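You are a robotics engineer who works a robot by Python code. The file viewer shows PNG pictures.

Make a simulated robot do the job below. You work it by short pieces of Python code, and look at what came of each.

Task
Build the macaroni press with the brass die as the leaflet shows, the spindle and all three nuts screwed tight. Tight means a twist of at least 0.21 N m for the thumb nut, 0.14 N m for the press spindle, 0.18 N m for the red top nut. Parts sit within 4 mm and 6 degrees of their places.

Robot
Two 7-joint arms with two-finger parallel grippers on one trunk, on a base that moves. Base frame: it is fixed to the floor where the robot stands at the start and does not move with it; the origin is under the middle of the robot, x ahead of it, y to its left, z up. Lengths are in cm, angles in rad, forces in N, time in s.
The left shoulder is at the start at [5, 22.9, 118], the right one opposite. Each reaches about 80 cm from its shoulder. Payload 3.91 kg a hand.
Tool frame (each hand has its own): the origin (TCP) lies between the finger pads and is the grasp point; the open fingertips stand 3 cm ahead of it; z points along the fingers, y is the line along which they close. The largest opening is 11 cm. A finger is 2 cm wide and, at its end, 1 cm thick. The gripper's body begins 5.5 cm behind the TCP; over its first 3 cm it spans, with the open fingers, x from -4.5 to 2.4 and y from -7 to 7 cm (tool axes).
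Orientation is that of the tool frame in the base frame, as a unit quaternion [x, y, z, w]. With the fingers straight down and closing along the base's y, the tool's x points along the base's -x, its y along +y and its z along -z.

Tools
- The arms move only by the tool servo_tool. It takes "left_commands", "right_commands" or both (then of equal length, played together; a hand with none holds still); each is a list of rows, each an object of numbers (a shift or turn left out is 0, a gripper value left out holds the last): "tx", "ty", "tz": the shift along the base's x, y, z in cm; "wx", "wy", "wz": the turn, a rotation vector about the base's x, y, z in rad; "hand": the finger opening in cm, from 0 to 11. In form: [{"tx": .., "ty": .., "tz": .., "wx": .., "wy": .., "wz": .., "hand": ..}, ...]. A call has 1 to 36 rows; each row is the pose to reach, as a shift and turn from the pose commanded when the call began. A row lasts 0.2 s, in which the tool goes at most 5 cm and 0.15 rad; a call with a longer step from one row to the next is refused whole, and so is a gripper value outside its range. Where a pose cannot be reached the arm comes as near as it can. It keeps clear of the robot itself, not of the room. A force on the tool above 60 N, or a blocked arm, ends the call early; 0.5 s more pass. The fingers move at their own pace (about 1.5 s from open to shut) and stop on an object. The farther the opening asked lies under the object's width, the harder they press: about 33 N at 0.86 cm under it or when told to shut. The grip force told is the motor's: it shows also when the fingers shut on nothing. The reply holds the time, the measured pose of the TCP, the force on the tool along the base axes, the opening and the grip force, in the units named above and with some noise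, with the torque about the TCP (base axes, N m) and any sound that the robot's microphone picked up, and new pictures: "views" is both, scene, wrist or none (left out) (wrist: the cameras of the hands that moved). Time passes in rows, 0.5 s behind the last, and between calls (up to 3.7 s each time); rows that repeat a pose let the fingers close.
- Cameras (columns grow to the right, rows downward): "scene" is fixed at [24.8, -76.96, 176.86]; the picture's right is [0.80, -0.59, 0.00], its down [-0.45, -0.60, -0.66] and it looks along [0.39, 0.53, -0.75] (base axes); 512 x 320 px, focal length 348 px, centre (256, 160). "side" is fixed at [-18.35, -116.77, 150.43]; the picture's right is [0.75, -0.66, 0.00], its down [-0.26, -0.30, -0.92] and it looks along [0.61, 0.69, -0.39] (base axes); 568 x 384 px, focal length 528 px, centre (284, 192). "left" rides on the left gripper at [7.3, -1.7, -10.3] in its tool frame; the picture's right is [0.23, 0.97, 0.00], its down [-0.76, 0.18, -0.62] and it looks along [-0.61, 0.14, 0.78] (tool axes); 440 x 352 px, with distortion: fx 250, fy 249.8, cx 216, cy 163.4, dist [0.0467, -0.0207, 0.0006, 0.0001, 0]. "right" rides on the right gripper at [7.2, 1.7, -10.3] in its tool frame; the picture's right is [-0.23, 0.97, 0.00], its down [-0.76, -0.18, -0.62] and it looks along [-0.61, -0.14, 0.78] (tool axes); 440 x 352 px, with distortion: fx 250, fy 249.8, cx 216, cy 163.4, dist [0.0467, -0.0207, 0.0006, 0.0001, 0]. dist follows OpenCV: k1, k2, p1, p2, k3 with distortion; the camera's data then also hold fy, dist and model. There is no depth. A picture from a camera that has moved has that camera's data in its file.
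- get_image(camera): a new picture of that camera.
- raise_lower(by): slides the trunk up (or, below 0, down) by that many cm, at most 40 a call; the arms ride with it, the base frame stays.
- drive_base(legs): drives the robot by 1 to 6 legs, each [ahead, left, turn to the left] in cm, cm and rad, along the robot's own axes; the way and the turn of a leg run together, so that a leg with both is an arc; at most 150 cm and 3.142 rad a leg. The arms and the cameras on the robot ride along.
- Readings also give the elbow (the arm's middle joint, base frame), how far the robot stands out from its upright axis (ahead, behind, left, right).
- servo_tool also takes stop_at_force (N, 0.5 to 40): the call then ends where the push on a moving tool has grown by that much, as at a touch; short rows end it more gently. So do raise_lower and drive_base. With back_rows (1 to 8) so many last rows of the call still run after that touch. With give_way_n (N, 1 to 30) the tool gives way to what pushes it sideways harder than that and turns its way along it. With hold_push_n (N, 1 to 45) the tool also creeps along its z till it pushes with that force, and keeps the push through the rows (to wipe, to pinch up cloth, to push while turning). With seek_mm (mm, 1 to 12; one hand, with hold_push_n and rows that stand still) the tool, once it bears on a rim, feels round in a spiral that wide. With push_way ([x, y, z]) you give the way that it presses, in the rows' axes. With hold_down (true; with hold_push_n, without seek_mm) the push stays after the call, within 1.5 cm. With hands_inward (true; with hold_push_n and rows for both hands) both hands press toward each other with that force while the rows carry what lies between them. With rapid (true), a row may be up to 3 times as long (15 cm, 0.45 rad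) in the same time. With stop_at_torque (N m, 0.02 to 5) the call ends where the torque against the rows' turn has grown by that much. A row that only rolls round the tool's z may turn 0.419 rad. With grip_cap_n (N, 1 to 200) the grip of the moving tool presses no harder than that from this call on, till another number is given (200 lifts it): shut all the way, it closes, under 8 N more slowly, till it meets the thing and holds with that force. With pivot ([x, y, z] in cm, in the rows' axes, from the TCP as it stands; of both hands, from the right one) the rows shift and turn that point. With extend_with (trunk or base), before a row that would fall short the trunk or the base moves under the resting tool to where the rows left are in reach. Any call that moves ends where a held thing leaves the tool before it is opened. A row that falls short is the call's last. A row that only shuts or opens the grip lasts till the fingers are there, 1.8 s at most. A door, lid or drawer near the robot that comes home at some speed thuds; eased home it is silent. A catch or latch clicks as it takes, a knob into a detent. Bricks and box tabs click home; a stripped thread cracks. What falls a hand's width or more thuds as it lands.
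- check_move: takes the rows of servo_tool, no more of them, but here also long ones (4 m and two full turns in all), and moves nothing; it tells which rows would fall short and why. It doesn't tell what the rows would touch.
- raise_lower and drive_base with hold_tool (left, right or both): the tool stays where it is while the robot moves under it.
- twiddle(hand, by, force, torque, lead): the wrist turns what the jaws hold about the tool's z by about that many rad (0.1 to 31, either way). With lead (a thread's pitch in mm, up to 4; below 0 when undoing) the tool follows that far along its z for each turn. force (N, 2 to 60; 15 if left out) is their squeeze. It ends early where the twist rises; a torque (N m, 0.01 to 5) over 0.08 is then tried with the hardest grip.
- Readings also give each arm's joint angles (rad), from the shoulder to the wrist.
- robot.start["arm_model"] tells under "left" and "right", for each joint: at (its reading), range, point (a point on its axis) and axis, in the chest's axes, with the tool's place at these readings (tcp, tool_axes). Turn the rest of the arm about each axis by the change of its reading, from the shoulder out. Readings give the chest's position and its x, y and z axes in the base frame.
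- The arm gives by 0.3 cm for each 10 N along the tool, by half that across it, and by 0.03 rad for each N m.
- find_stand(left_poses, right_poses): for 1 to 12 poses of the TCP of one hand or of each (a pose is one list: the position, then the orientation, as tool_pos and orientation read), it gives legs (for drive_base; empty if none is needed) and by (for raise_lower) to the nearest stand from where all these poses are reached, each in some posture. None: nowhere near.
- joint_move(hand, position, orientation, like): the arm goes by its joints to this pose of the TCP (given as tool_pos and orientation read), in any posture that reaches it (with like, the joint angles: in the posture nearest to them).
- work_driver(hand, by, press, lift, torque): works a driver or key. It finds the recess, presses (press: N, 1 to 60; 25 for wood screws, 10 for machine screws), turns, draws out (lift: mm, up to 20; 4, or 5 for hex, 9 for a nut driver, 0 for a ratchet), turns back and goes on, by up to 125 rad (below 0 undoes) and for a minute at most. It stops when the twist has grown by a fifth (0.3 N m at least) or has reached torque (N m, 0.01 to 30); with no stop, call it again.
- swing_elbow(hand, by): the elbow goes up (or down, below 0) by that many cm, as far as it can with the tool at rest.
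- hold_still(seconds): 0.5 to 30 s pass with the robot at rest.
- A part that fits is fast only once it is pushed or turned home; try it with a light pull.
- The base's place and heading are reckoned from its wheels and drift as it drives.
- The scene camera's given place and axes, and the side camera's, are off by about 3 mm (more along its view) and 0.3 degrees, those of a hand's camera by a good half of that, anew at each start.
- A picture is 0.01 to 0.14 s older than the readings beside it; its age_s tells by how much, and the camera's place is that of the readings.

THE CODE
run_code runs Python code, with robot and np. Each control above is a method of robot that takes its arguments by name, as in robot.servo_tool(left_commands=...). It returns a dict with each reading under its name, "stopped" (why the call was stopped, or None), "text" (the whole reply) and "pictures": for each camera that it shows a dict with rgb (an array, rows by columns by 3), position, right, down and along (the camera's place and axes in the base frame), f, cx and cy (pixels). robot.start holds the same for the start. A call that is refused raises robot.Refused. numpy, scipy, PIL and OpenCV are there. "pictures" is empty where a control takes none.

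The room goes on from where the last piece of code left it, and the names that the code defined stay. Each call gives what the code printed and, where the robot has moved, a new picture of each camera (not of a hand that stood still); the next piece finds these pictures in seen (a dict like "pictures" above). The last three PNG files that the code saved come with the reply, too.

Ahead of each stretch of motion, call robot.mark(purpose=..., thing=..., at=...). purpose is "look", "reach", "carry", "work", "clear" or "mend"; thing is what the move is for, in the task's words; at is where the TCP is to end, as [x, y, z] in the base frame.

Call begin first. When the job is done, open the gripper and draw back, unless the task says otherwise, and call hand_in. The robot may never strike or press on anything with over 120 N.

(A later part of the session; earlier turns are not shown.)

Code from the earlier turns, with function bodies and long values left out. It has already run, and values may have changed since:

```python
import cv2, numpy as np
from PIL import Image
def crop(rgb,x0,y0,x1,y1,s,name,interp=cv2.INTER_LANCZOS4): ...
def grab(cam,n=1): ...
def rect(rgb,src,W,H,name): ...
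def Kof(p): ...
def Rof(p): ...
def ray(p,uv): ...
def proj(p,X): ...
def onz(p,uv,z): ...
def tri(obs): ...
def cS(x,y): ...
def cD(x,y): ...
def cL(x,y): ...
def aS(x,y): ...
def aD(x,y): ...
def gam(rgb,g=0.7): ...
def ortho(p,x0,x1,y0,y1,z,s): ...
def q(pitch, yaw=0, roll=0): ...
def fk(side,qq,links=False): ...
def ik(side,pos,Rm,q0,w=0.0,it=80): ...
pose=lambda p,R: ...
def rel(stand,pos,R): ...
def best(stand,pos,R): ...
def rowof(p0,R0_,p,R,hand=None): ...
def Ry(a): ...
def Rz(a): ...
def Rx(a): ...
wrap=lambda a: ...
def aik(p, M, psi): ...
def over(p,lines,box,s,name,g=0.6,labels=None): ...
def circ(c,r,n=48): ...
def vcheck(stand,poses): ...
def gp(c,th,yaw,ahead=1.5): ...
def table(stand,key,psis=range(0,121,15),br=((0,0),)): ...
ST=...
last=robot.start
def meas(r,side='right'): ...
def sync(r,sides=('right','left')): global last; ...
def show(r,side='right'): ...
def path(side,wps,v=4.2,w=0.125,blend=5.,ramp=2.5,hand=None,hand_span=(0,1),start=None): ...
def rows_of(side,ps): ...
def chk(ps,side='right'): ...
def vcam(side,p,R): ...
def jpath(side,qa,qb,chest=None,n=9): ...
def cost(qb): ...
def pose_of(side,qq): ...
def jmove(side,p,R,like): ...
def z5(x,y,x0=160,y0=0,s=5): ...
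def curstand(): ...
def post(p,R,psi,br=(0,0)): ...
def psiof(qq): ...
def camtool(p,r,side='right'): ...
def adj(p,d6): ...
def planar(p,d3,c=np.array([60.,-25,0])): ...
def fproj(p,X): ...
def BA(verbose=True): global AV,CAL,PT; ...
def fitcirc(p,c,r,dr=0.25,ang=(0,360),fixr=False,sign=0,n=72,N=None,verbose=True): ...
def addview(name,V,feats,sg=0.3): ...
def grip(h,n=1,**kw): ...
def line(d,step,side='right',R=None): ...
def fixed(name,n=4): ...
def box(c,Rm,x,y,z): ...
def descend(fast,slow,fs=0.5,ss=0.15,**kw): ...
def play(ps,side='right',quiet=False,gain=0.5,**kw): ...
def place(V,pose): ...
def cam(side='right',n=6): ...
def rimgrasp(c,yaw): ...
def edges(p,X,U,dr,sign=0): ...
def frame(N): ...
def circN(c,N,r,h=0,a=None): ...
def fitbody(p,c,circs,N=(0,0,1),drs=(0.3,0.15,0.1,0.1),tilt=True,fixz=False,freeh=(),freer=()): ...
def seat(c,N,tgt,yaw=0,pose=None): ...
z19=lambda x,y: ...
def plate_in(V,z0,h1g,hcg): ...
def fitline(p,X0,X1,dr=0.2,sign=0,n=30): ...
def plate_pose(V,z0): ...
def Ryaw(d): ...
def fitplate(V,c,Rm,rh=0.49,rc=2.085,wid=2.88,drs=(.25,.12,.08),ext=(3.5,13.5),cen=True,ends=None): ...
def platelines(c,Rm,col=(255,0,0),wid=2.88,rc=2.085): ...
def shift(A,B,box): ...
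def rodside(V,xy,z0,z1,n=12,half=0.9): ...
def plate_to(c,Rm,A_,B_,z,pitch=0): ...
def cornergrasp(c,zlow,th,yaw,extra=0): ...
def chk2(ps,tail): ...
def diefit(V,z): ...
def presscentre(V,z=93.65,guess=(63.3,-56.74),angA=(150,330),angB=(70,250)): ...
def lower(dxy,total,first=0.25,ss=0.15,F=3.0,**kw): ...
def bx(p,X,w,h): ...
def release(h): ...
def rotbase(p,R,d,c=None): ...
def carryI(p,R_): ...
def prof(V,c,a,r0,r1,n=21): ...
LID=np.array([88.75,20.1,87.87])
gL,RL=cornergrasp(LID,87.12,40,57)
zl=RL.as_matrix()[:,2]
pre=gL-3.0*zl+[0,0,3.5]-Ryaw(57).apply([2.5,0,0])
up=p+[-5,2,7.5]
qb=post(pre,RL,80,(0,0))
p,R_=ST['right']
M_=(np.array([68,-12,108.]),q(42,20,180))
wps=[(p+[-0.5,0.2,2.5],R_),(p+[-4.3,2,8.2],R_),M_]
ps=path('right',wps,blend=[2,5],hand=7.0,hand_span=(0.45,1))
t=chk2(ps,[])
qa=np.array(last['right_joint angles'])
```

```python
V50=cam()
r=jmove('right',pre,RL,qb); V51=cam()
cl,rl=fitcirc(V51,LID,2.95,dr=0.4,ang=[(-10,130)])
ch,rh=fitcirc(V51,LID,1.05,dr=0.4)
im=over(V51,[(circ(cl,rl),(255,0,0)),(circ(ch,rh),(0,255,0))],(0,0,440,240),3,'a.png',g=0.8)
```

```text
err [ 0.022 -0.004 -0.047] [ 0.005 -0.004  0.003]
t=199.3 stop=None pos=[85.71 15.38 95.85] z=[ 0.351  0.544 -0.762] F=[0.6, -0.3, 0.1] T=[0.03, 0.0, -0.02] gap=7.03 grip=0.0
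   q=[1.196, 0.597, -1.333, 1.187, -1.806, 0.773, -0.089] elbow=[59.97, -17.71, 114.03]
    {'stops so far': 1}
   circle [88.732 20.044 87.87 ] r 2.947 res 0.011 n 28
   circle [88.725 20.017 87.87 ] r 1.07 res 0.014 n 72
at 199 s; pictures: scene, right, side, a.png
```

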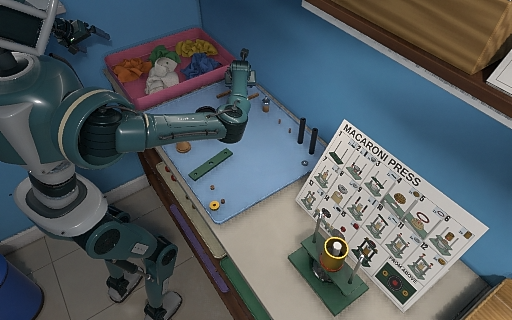

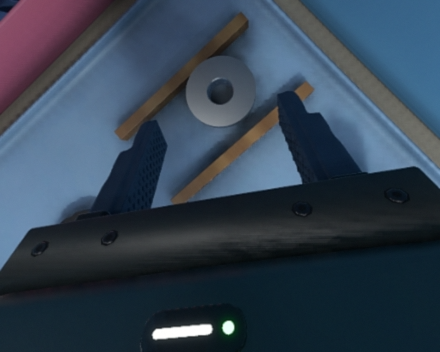

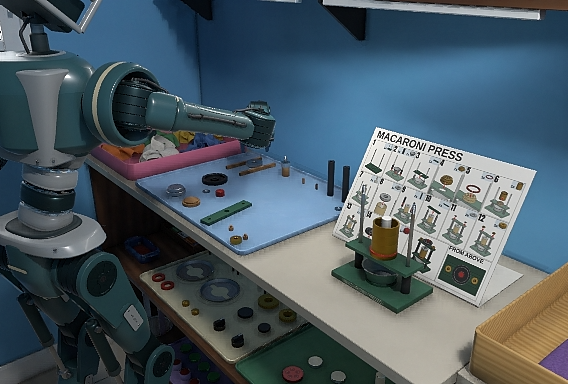

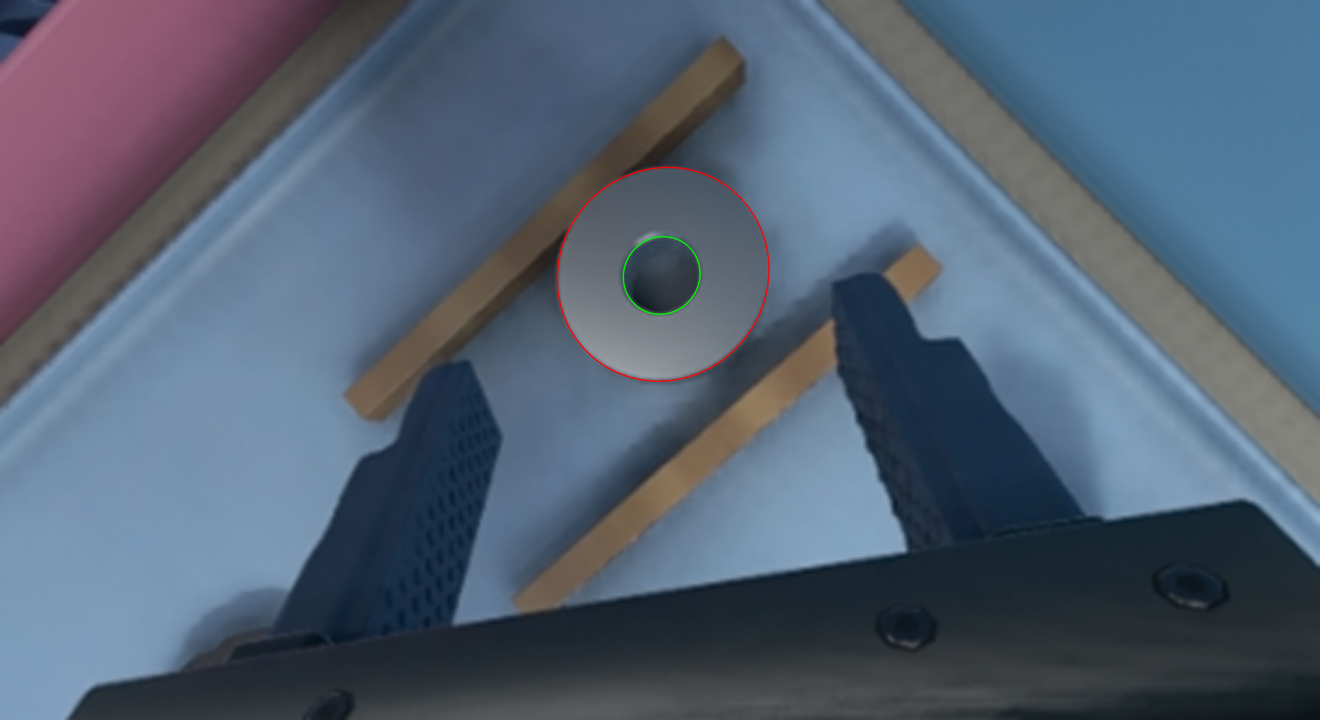

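```python
LID=np.array([88.73,20.03,87.87])
gL,RL=cornergrasp(LID,87.08,40,57,extra=-0.05)
ps=path('right',[(gL+[0,0,2.2],RL),(gL+[0,0,0.6],RL)],v=2.5,blend=2,hand=6.8)
r=play(ps)
V52=cam(); ch,rh=fitcirc(V52,LID,1.07,dr=0.3)
p,R_=ST['right']; gL,RL=cornergrasp(ch,87.08,40,57,extra=-0.05); print(gL-p)
r=play([(p+(gL-p)*k,RL,None) for k in (0.4,0.75,1)],stop_at_force=5)
V53=cam(); ch,rh=fitcirc(V53,LID,1.07,dr=0.3)
crop(gam(V53['rgb']),110,60,330,230,5,'a.png')
```

```text
err [ 0.048 -0.026 -0.009] [-0.001  0.003  0.002]
t=200.8 stop=None pos=[88.1  18.96 90.65] z=[ 0.347  0.539 -0.767] F=[0.1, 0.2, -0.3] T=[0.01, -0.02, 0.0] gap=6.75 grip=0.0
   q=[1.154, 0.367, -1.311, 0.812, -1.721, 0.702, -0.312] elbow=[59.48, -11.0, 111.57]
    {"right joints allow a turn about the tool's z of": [3.316, -2.618], 'stops so far': 1}
   circle [88.835 20.157 87.87 ] r 1.122 res 0.01 n 72
[ 0.081  0.14  -0.595]
   err [-0.107 -0.033  0.011] [-0.    -0.001  0.001]
t=201.9 stop=None pos=[88.05 19.08 90.07] z=[ 0.351  0.539 -0.766] F=[-0.6, -0.1, 0.3] T=[-0.01, -0.02, -0.02] gap=6.75 grip=0.0
   q=[1.147, 0.349, -1.307, 0.78, -1.714, 0.691, -0.333] elbow=[59.17, -10.32, 111.63]
    {"right joints allow a turn about the tool's z of": [3.316, -2.618], 'stops so far': 1}
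   circle [88.804 20.048 87.87 ] r 1.123 res 0.009 n 72
at 202 s; pictures: scene, right, side, a.png
```

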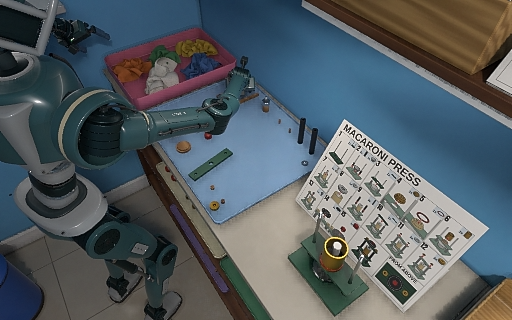

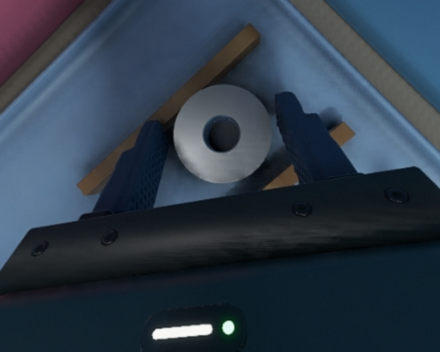

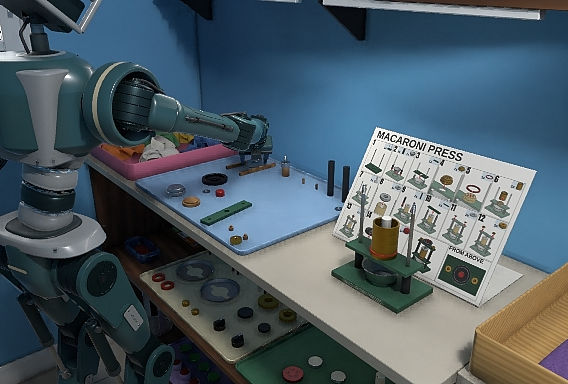

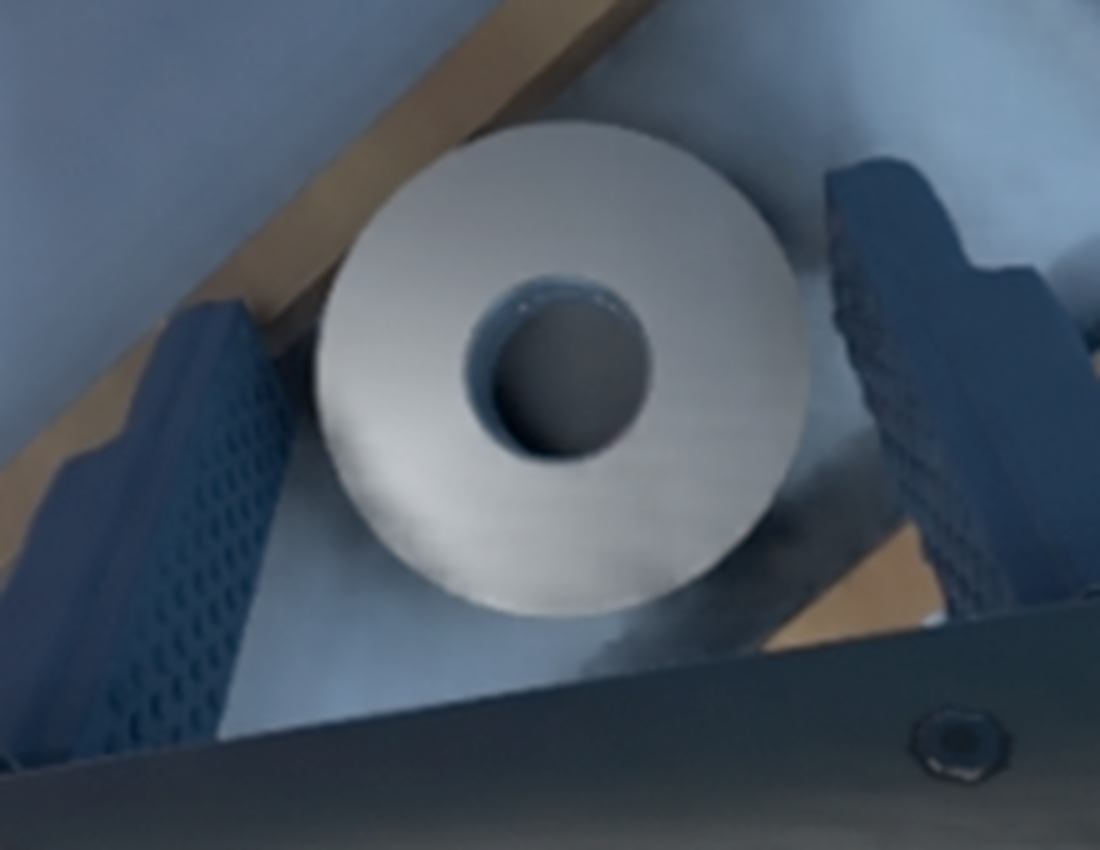

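```python
r=grip(4.9)
V54=cam(); ch,rh=fitcirc(V54,[88.8,20.05,87.87],1.12,dr=0.2); cl,rl=fitcirc(V54,ch,2.95,dr=0.2,ang=[(10,105),(190,285)])
p,R_=ST['right']; cT=R_.inv().apply(ch-p); NT=R_.inv().apply([0,0,1]); print(cT,NT,p)
CEN=np.array([63.25,-56.98])
for yaw in (-22,-28):
    RP=q(40,yaw,180); hP=Ryaw(yaw).apply([1,0,0])
    pL=np.r_[CEN,101.95]-RP.apply(cT); hiL=pL+[0,0,2.3]; look=hiL-6.5*hP+[0,0,3.0]
    wps=[(p+[0,0,6],R_),(np.array([80,6,103.]),q(40,42,180)),(np.array([63,-30,110.]),q(40,0,180)),(look+[-0.5,7,2.5],q(40,yaw+5,180)),(look,RP)]
    ps=path('right',wps,blend=[4,10,10,4]); print(yaw,pL,look,len(ps),chk2(ps,[(hiL,RP),(pL,RP)]))
```

```text
t=202.5 stop=None pos=[88.06 19.04 90.08] z=[ 0.351  0.539 -0.766] F=[0.6, -1.2, -0.2] T=[0.0, 0.02, -0.01] gap=5.8 grip=31.3
   q=[1.147, 0.351, -1.307, 0.782, -1.714, 0.691, -0.333] elbow=[59.17, -10.32, 111.63]
    {"right joints allow a turn about the tool's z of": [3.316, -2.618], 'stops so far': 1}
   circle [88.74  20.093 87.87 ] r 1.124 res 0.007 n 72
   circle [88.746 20.082 87.87 ] r 2.935 res 0.007 n 38
[-0.505 -0.01   2.441] [ 0.643  0.001 -0.766] [88.103 19.096 90.065]
-22 [ 62.15  -56.546 104.145] [ 56.123 -54.111 109.445] 24 every row is in reach
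-28 [ 62.201 -56.433 104.145] [ 56.462 -53.382 109.445] 24 every row is in reach
at 203 s; pictures: scene, right, side
```

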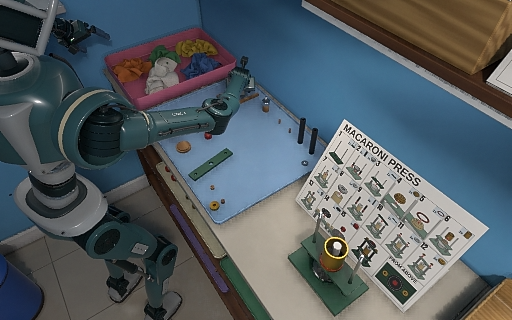

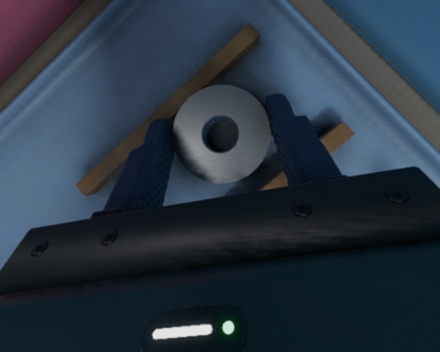

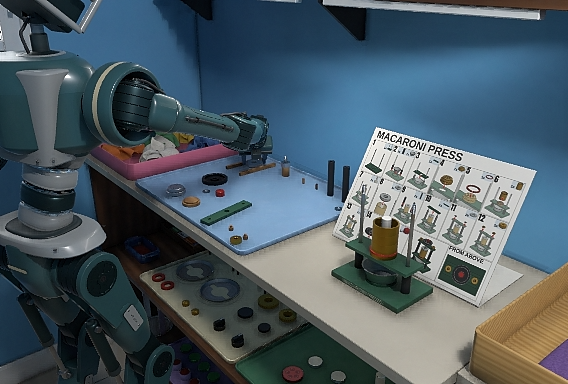

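```python
yaw=-22; RP=q(40,yaw,180); hP=Ryaw(yaw).apply([1,0,0])
pL=np.r_[CEN,101.95]-RP.apply(cT); hiL=pL+[0,0,2.3]; look=hiL-6.5*hP+[0,0,2.0]
wps=[(p+[0,0,6],R_),(np.array([80,6,103.]),q(40,42,180)),(np.array([63,-30,110.]),q(40,0,180)),(look+[-0.5,7,2.5],q(40,yaw+5,180)),(look,RP)]
ps=path('right',wps,blend=[4,10,10,4]); t=chk2(ps,[(hiL,RP),(pL,RP)]); print(t); assert 'every' in t
robot.mark(purpose='carry',thing='steel lid onto the barrel',at=[float(a) for a in pL])
r=play(ps); V55=cam()
p,R_=ST['right']; c=p+R_.apply(cT)
print(shift(V54,V55,(205,115,240,152)))
im=over(V55,[(circ(c,2.935),(255,0,0)),(circ(c,1.124),(255,0,0)),(circ(np.r_[CEN,101.15],2.8),(0,255,0)),(circ(np.r_[CEN,102.35],0.98),(0,255,0))],(110,0,330,200),5,'a.png',g=0.9)
```

```text
every row is in reach
   err [-0.103 -0.109 -0.075] [ 0.    -0.005 -0.008]
t=207.7 stop=None pos=[ 56.02 -54.22 108.37] z=[ 0.598 -0.245 -0.763] F=[-0.9, 0.6, -1.7] T=[0.0, 0.01, -0.04] gap=5.8 grip=31.1
   q=[1.34, 2.484, -1.573, 1.845, -1.536, 0.688, 0.162] elbow=[17.09, -39.47, 128.26]
    {"right joints allow a turn about the tool's z of": [5.061, -3.142], 'stops so far': 1}
(array([0.82, 0.85], dtype=float32), 0.735)
at 208 s; pictures: scene, right, side, a.png
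```

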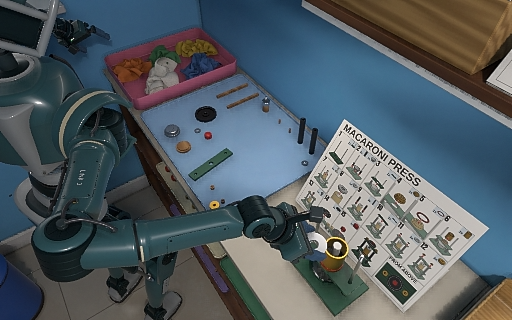

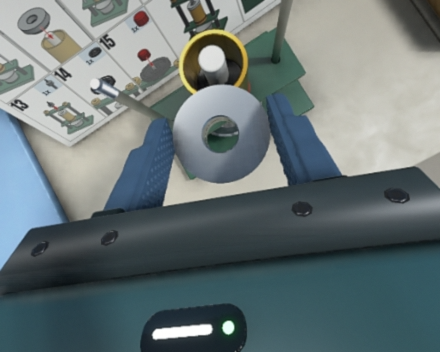

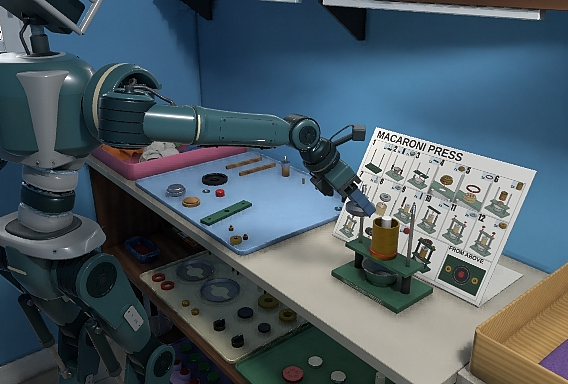

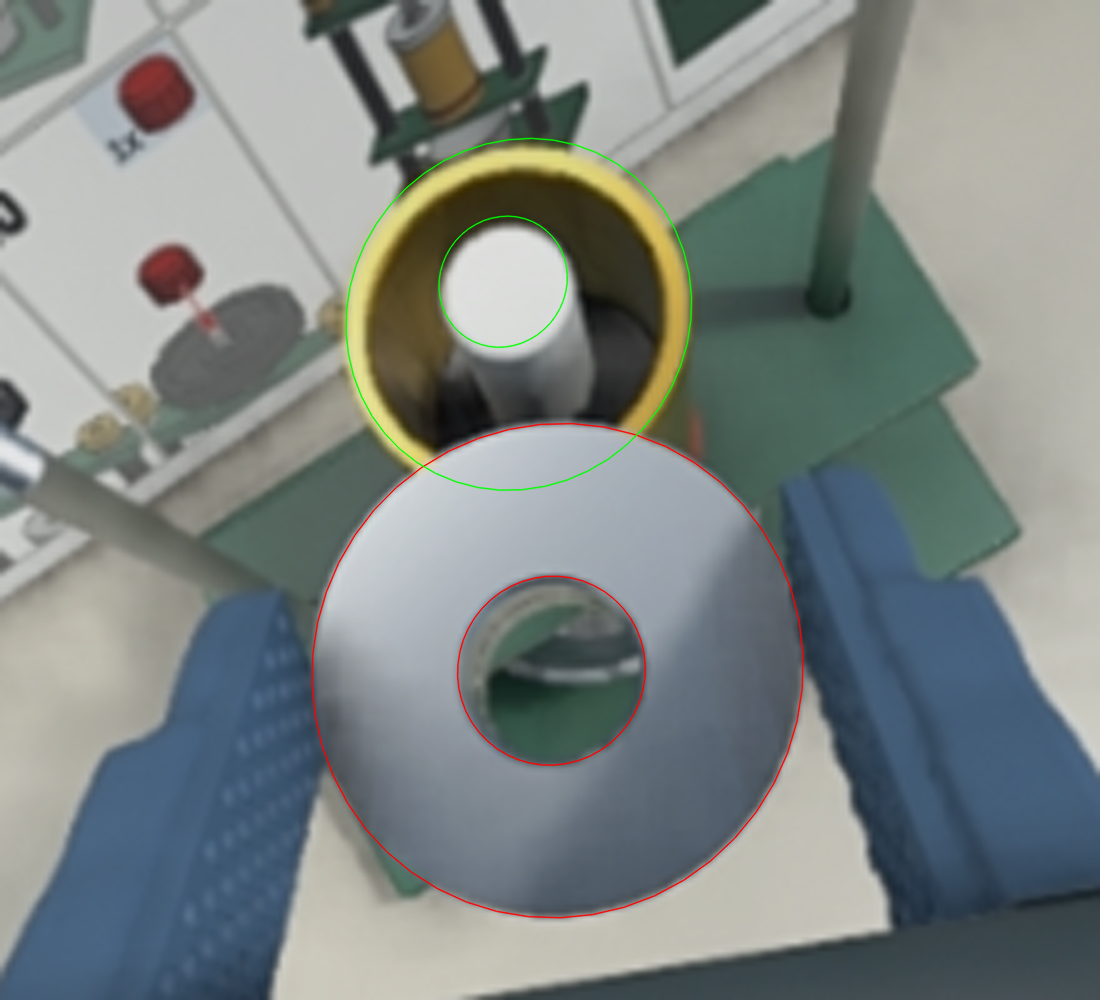

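```python
cb,rb=fitcirc(V55,np.r_[CEN-[0.15,0],101.15],2.8,dr=0.25,ang=[(-120,100)])
ci,ri=fitcirc(V55,cb,2.447,dr=0.15,ang=[(-120,100)])
cs,rs=fitcirc(V55,np.r_[cb[:2],102.33],0.95,dr=0.2,ang=[(-100,120)])
cl,rl=fitcirc(V55,c,2.935,dr=0.15,ang=[(-70,30),(110,210)]); print(c)
tgt=(ci+cb)/2
hiL=p+np.r_[tgt[:2]-cl[:2],104.3-c[2]]
ps=path('right',[(hiL-1.5*hP+[0,0,0.6],R_),(hiL,R_)],v=2.5,blend=1.5); r=play(ps); V56=cam()
p,R_=ST['right']; c=p+R_.apply(cT); print(c)
im=over(V56,[(circ(c,2.935),(255,0,0)),(circ(c,1.124),(255,0,0)),(circ(c-[0,0,1.5],1.07),(255,0,255)),(circ(np.r_[c[:2],102.33],0.96),(0,255,0))],(185,100,260,170),12,'a.png',g=0.9)
```

```text
circle [ 63.216 -57.069 101.15 ] r 2.62 res 0.035 n 44
   circle [ 63.163 -56.886 101.15 ] r 2.452 res 0.007 n 44
   circle [ 63.079 -56.947 102.33 ] r 0.999 res 0.007 n 44
   circle [ 57.185 -54.603 106.216] r 2.933 res 0.005 n 40
[ 57.176 -54.604 106.216]
   err [ 0.064 -0.02   0.008] [ 0.001 -0.003 -0.001]
t=209.4 stop=None pos=[ 62.14 -56.56 106.5 ] z=[ 0.599 -0.243 -0.763] F=[0.3, -0.2, -1.8] T=[-0.01, 0.02, 0.01] gap=5.8 grip=31.5
   q=[1.37, 2.267, -1.609, 1.637, -1.567, 0.675, 0.176] elbow=[22.98, -41.98, 126.69]
    {"right joints allow a turn about the tool's z of": [2.793, -3.142], 'stops so far': 1}
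[ 63.215 -56.987 104.305]
at 209 s; pictures: scene, right, side, a.png
```

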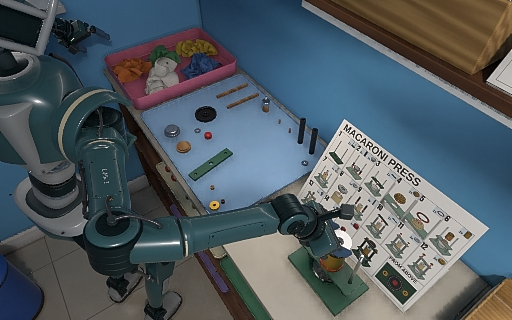

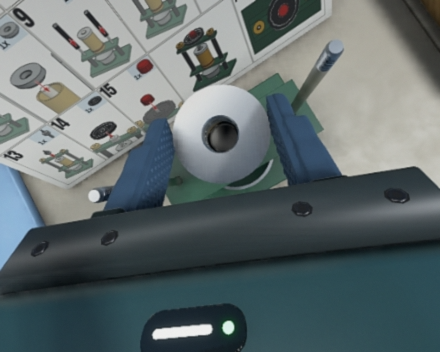

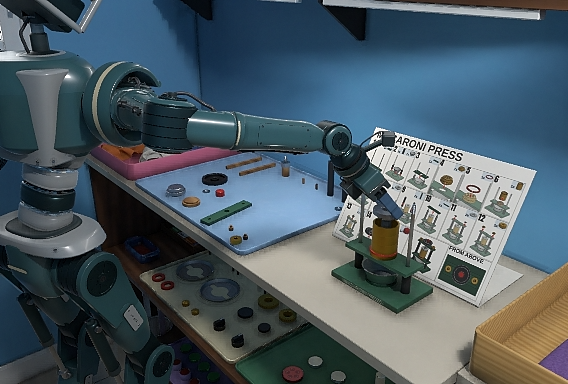

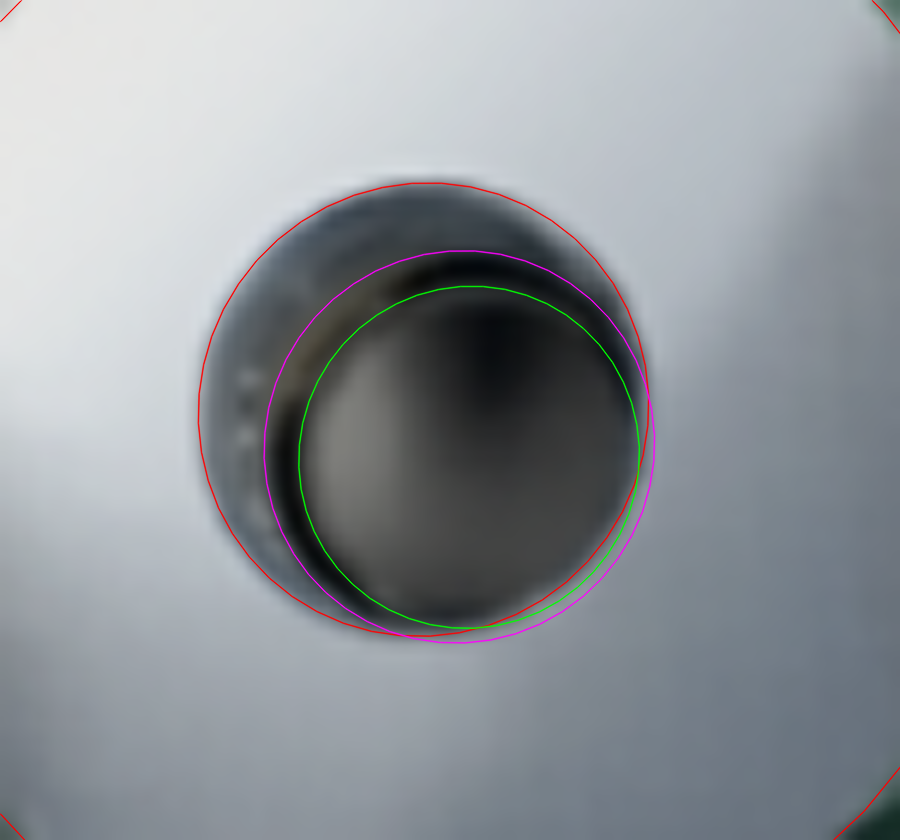

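```python
p,R_=ST['right']
zs=[0.2,0.4,0.6,0.85,1.1,1.35,1.55,1.75,1.95,2.1,2.25,2.4,2.55,2.7]
r=play([(p+[-0.04,0.0,-z],R_,None) for z in zs],stop_at_force=5,gain=0)
print(ST['right'][0]+R_.apply(cT))
```

```text
t=212.7 stop=stopped in row 14 (right hand): the force on the tool changed by as much as was asked; the commanded pose now lies on the row's line, as far along as the tool got pos=[ 62.18 -56.47 104.34] z=[ 0.599 -0.243 -0.763] F=[0.1, -0.2, 0.7] T=[-0.01, -0.03, -0.01] gap=5.8 grip=31.2
   q=[1.374, 2.251, -1.679, 1.632, -1.588, 0.609, 0.195] elbow=[23.59, -42.05, 126.65]
    {"right joints allow a turn about the tool's z of": [2.793, -3.142], 'stops so far': 1, 'stopped in row 14 (right hand)': "the force on the tool changed by as much as was asked; the commanded pose now lies on the row's line, as far along as the tool got"}
[ 63.287 -56.907 102.15 ]
at 213 s; pictures: scene, right, side
```

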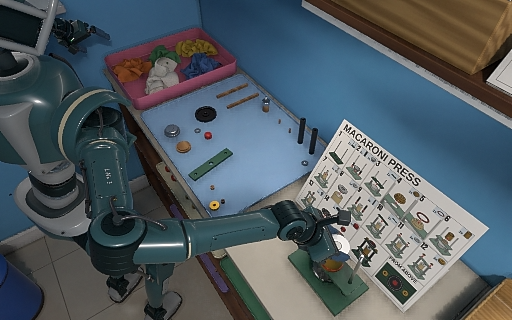

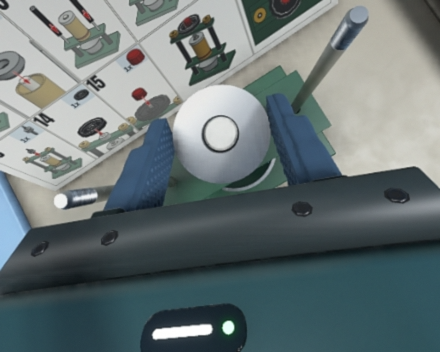

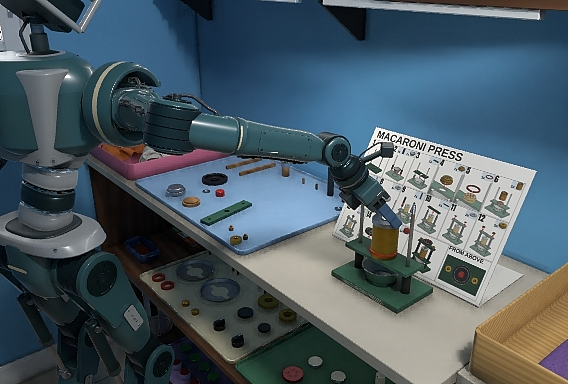

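```python
S=fixed('side',8); V57=cam(); p,R_=ST['right']; c=p+R_.apply(cT)
u=proj(S,np.r_[CEN,101.5]); print(u)
im=over(S,[(circ(np.r_[CEN,101.15],2.8),(255,0,0))],(355,195,415,250),12,None,g=0.8)
im2=over(S,[],(355,195,415,250),12,None,g=0.8); Image.fromarray(np.hstack([im,im2])).save('a.png')
im=over(V57,[(circ(c,2.935),(255,0,0)),(circ(c,1.124),(255,0,0))],(160,75,285,195),7,'b.png',g=1.2)
```

```text
[386.727 221.052]
at 213 s; pictures: a.png, b.png
```

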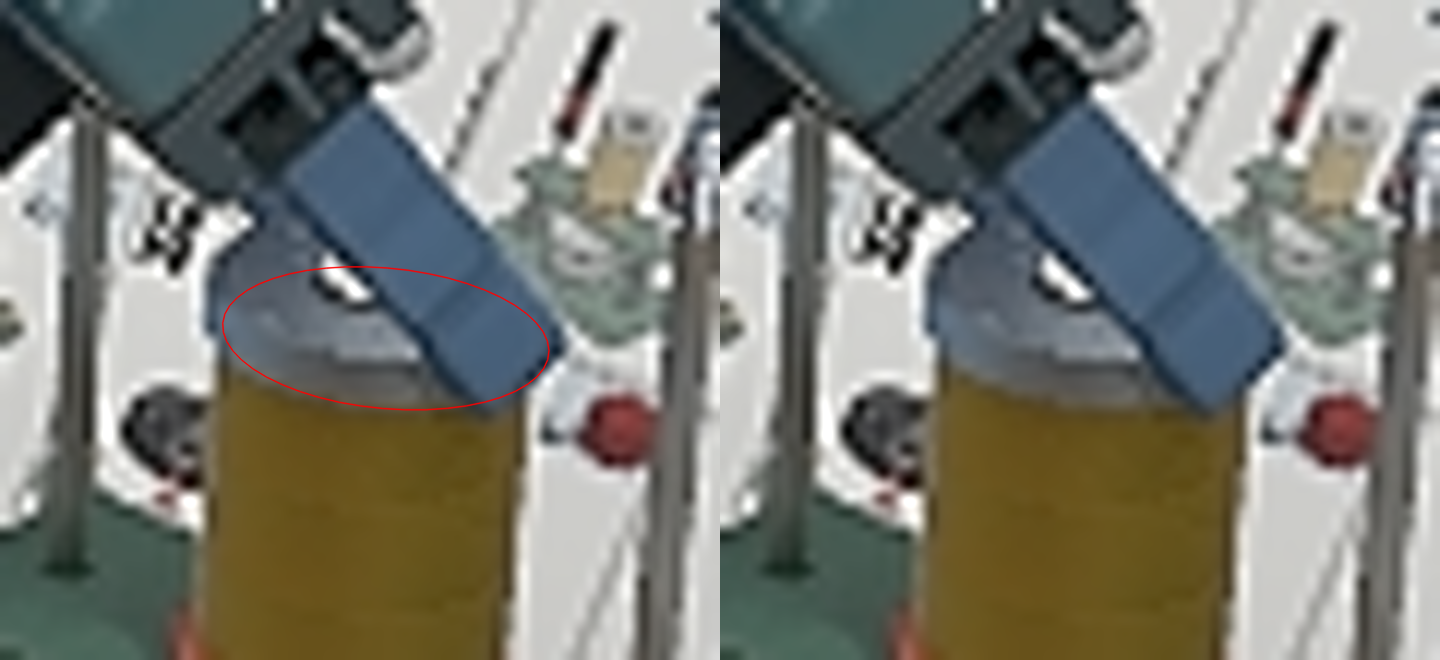

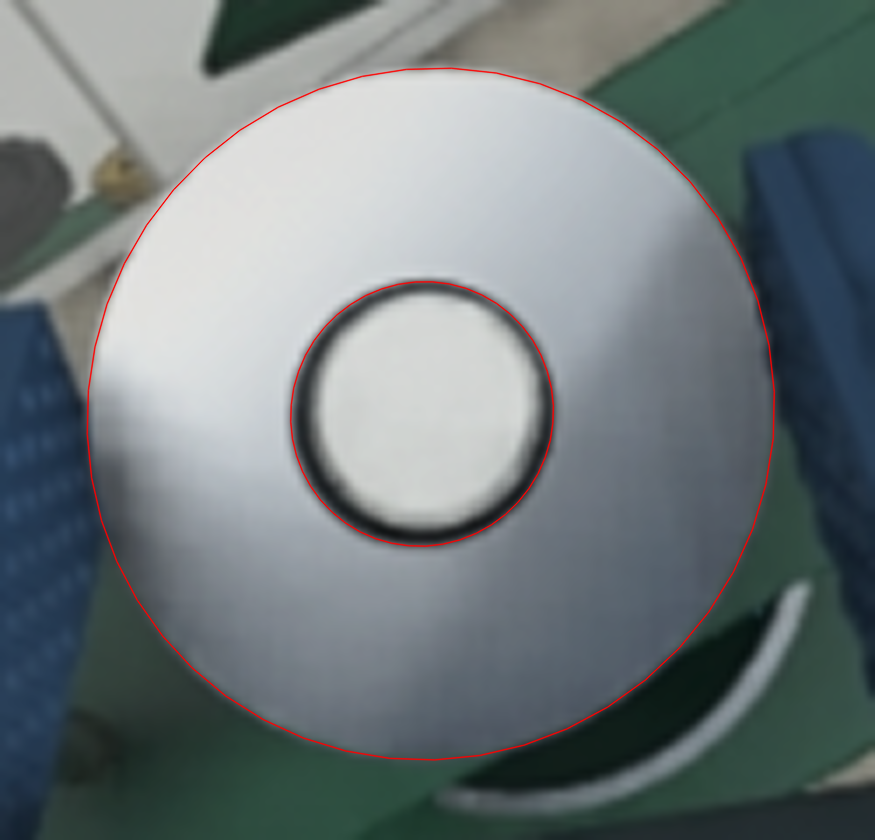

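```python
L2=np.array([89.82,-21.67,97.38]); L1=np.array([90.05,-15.46,97.38])
p,R_=ST['right']
gS,RS=gp(L2-[0,0,1.3],45,8); hS=Ryaw(8).apply([1,0,0]); preS=gS-4.5*hS+[0,0,4]
wps=[(p+[-0.5,0.2,2.5],R_),(p+[-4.8,2,8.0],R_),(np.array([62,-38,112.]),q(42,-10,180)),(preS-4*hS+[0,-1,4],RS),(preS,RS)]
ps=path('right',wps,blend=[2,5,8,4],hand=3.8,hand_span=(0.4,1))
print(gS,len(ps),chk2(ps,[(gS,RS),(gS+[0,0,6],RS)]))
A_=np.array([63.5,-50.25]); B_=np.array([63.0,-63.4])
for nm,X in (('A',A_),('B',B_)):
  for yaw in (-15,-25):
    hi_,RH=gp(np.r_[X,107.6+11-1.3+0.6],45,yaw); lo_,_=gp(np.r_[X,104.65-1.3],45,yaw)
    wps2=[(gS+[0,0,6],RS),(np.array([74,-27,114.]),q(45,-3,180)),(hi_+[-3,6,1.5],RH),(hi_,RH)]
    ps2=path('right',wps2,blend=[4,10,5],start=(gS,RS))
    print(nm,yaw,hi_,chk2(ps[::2]+[(gS,RS,None)]+ps2,[((hi_+lo_)/2,RH),(lo_,RH)]))
```

```text
[ 88.77  -21.818  97.141] 16 every row is in reach
A -15 [ 62.475 -49.975 118.961] every row is in reach
A -25 [ 62.539 -49.802 118.961] every row is in reach
B -15 [ 61.975 -63.125 118.961] every row is in reach
B -25 [ 62.039 -62.952 118.961] every row is in reach
at 213 s; pictures: scene, side
```

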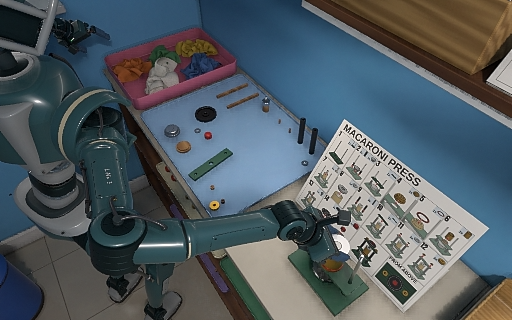

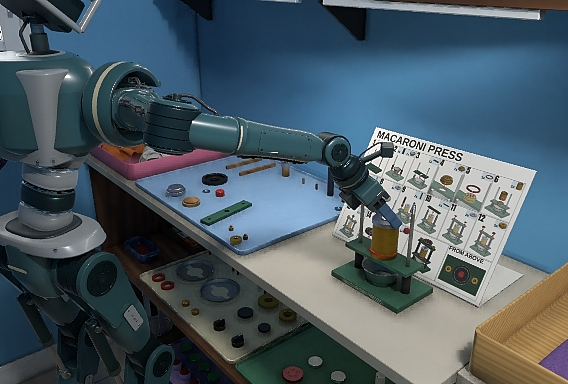

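```python
robot.mark(purpose='clear',thing='steel lid',at=[float(a) for a in p+[-4.8,2,8]])
r=release(6.7); p,R_=ST['right']
wps=[(p+[-0.5,0.2,2.5],R_),(p+[-4.8,2,8.3],R_),(np.array([62,-38,112.]),q(42,-10,180)),(preS-4*hS+[0,-1,4],RS),(preS,RS)]
ps=path('right',wps,blend=[2,5,8,4],hand=3.8,hand_span=(0.4,1))
robot.mark(purpose='reach',thing='long spacer',at=[float(a) for a in gS])
r=play(ps); V58=cam()
for L in (L2,L1):
    c,r_=fitcirc(V58,L,1.0,dr=0.35,ang=[(-80,100)]); c,r_=fitcirc(V58,c,0.5,dr=0.2)
im=over(V58,[(circ(L2,1.0),(255,0,0)),(circ(L1,1.0),(255,0,0)),(circ(L2-[0,0,11],1.0),(255,0,0)),(circ([91.6,-26.8,87.8],1.55),(0,255,0))],(80,0,380,220),4,'a.png',g=0.6)
```

```text
t=213.3 stop=None pos=[ 62.11 -56.49 104.25] z=[ 0.599 -0.245 -0.763] F=[-0.5, 0.7, 0.5] T=[0.0, -0.02, -0.01] gap=6.72 grip=0.1
   q=[1.374, 2.251, -1.682, 1.632, -1.59, 0.606, 0.195] elbow=[23.5, -42.14, 126.47]
    {"right joints allow a turn about the tool's z of": [2.793, -3.142], 'stops so far': 1}
   err [0.057 0.034 0.209] [-0.009  0.004 -0.003]
t=217.0 stop=None pos=[ 84.37 -22.41 101.35] z=[ 0.698  0.09  -0.711] F=[0.4, -0.6, 0.1] T=[0.02, 0.01, -0.03] gap=3.84 grip=0.1
   q=[1.126, 1.484, -1.363, 1.716, -2.171, 0.691, 0.759] elbow=[46.02, -39.12, 121.47]
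    {"right joints allow a turn about the tool's z of": [2.269, -3.665], 'stops so far': 1}
   circle [ 89.974 -21.626  97.38 ] r 0.988 res 0.003 n 36
   circle [ 89.929 -21.645  97.38 ] r 0.458 res 0.007 n 72
   circle [ 90.189 -15.462  97.38 ] r 1.003 res 0.012 n 36
   circle [ 90.171 -15.502  97.38 ] r 0.449 res 0.008 n 72
at 217 s; pictures: scene, right, side, a.png
```

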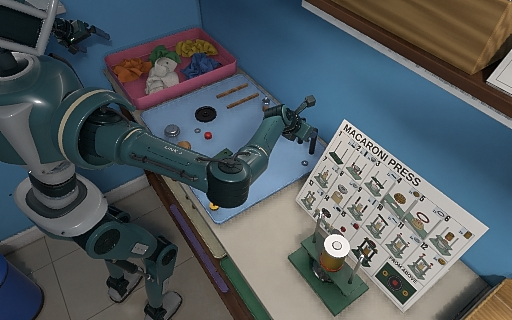

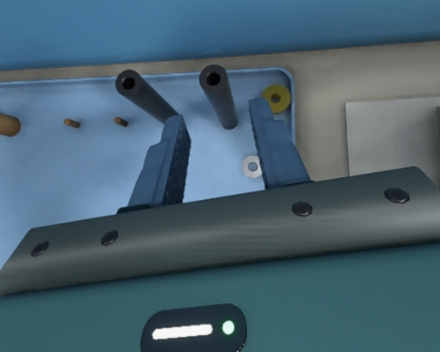

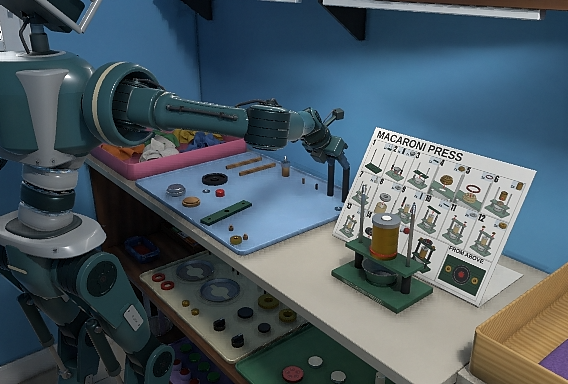

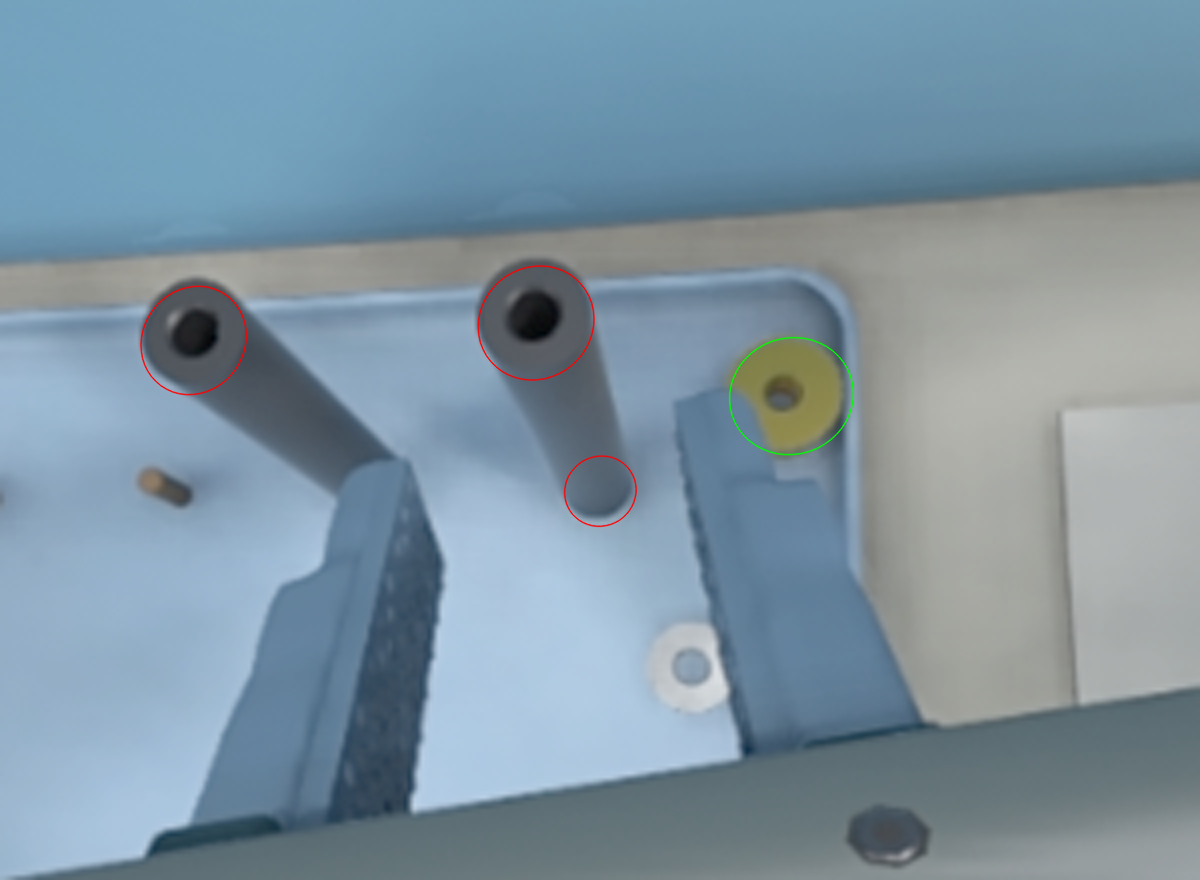

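```python
cn,rn=fitcirc(V58,[91.65,-26.6,87.8],1.5,dr=0.3,ang=[(-180,40)]); fitcirc(V58,cn,0.45,dr=0.2)
cw,rw=fitcirc(V58,[84.7,-24.1,86.57],1.15,dr=0.35,ang=[(-30,210)]); fitcirc(V58,cw,0.5,dr=0.2)
L2=np.array([89.95,-21.635,97.38]); L1=np.array([90.18,-15.48,97.38])
gS,RS=gp(L2-[0,0,1.3],45,8)
ps=path('right',[(gS-1.5*hS+[0,0,0.8],RS),(gS,RS)],v=2.5,blend=1.5); r=play(ps)
V59=cam(); c,r_=fitcirc(V59,L2,1.0,dr=0.3,ang=[(-80,100)]); c,r_=fitcirc(V59,c,0.46,dr=0.2)
p,R_=ST['right']; print(R_.inv().apply(c-p))
if abs(R_.inv().apply(c-p)[1])<0.15:
    r=grip(1.3)
    V60=cam(); c,r_=fitcirc(V60,c,0.46,dr=0.2); crop(gam(V60['rgb'],.6),160,70,290,200,7,'a.png')
```

```text
circle [ 91.683 -26.639  87.8  ] r 1.49 res 0.021 n 44
   circle [ 91.68  -26.611  87.8  ] r 0.492 res 0.007 n 72
   circle [ 84.783 -24.007  86.57 ] r 1.188 res 0.012 n 48
   circle [ 84.776 -24.002  86.57 ] r 0.527 res 0.007 n 72
   err [ 0.01   0.023 -0.171] [-0.002 -0.003  0.007]
t=218.3 stop=None pos=[ 88.91 -21.76  96.97] z=[ 0.702  0.102 -0.705] F=[0.8, -0.3, 0.0] T=[0.01, -0.03, -0.01] gap=3.84 grip=0.1
   q=[1.108, 1.311, -1.412, 1.461, -2.152, 0.576, 0.693] elbow=[49.35, -36.44, 119.33]
    {"right joints allow a turn about the tool's z of": [2.443, -3.84], 'stops so far': 1}
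   circle [ 90.052 -21.588  97.38 ] r 0.988 res 0.001 n 36
   circle [ 89.997 -21.604  97.38 ] r 0.47 res 0.01 n 72
[ 1.01  -0.009  0.553]
t=219.4 stop=None pos=[ 88.9  -21.76  96.98] z=[ 0.701  0.104 -0.705] F=[-0.9, -0.1, -0.1] T=[-0.02, 0.02, -0.02] gap=1.84 grip=19.7
   q=[1.107, 1.312, -1.41, 1.461, -2.15, 0.576, 0.693] elbow=[49.35, -36.44, 119.33]
    {"right joints allow a turn about the tool's z of": [2.443, -3.84], 'stops so far': 1}
   circle [ 89.998 -21.609  97.38 ] r 0.471 res 0.014 n 72
at 219 s; pictures: scene, right, side, a.png
```

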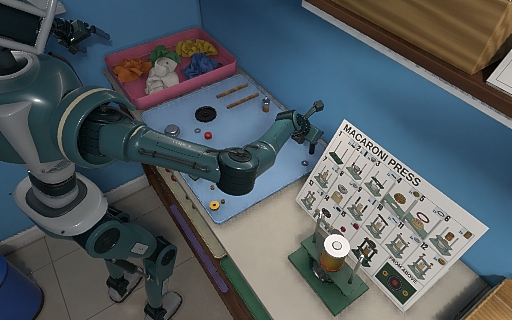

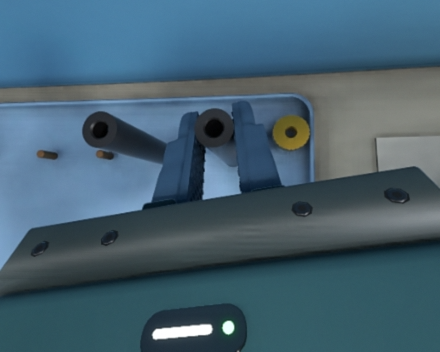

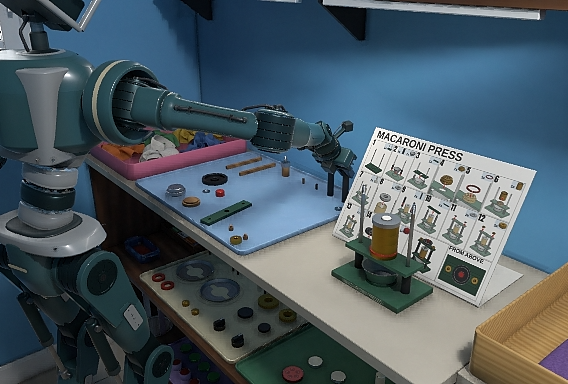

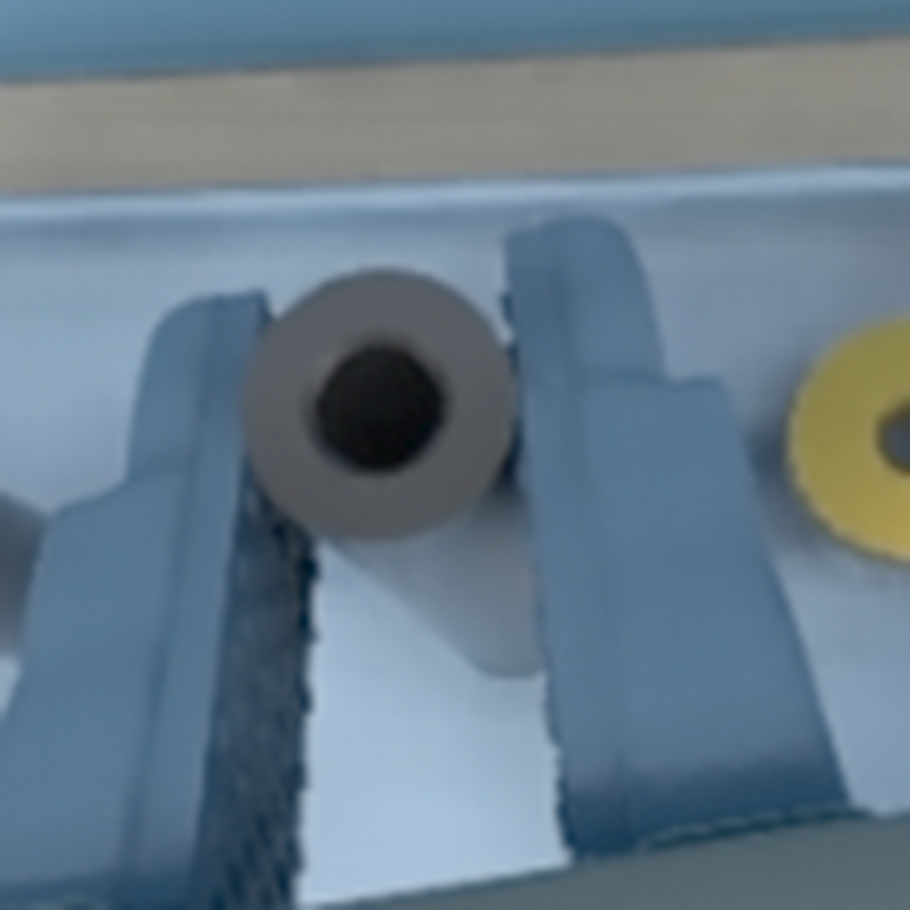

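```python
p,R_=ST['right']; top=np.array([90.02,-21.6,97.38]); cT=R_.inv().apply(top-p); NT=R_.inv().apply([0,0,1.]); bT=R_.inv().apply(top-[0,0,11.0]-p)
cb0,rb0=fitcirc(V60,top-[0,0,11],1.0,dr=0.3,ang=[(140,200)],fixr=True); 
Rrel=Ryaw(-8)*R_; yaw=-20; RH=Ryaw(yaw)*Rrel; hH=Ryaw(yaw).apply([1,0,0])
hiB=np.r_[B_,107.6+0.5]-RH.apply(bT); loB=np.r_[B_,93.65]-RH.apply(bT); look=hiB-3.5*hH+[0,0,0.5]
wps=[(p+[0,0,7],R_),(np.array([74,-27,114.]),q(45,-3,180)),(look+[-0.5,9,1.5],RH),(look,RH)]
ps=path('right',wps,blend=[3,10,5]); t=chk2(ps,[(hiB,RH),(loB,RH)]); print(t,look); assert 'every' in t
robot.mark(purpose='carry',thing='long spacer onto the far rod',at=[float(a) for a in loB])
r=play(ps); V61=cam(); p,R_=ST['right']
im=over(V61,[(circ(p+R_.apply(cT),1.0),(255,0,0)),(circ(p+R_.apply(bT),1.0),(255,0,0)),(circ(np.r_[B_,107.6],.3),(0,255,0))],(170,80,280,190),8,'a.png',g=0.8)
print(shift(V60,V61,(200,112,230,145)))
```

```text
circle [ 90.062 -21.59   86.38 ] r 1.0 res 0.01 n 12
every row is in reach [ 58.646 -61.831 119.275]
   err [-0.156  0.021 -0.205] [0.003 0.003 0.002]
t=223.4 stop=None pos=[ 58.49 -61.81 119.07] z=[ 0.664 -0.237 -0.709] F=[0.1, 0.6, -0.5] T=[-0.05, 0.02, -0.01] gap=1.84 grip=19.4
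   q=[1.522, 2.307, -1.271, 1.433, -1.449, 1.063, -0.171] elbow=[21.37, -41.2, 124.59]
    {"right joints allow a turn about the tool's z of": [4.538, -2.793], 'stops so far': 1}
(array([ 0.17, -0.37], dtype=float32), 0.929)
at 223 s; pictures: scene, right, side, a.png
```

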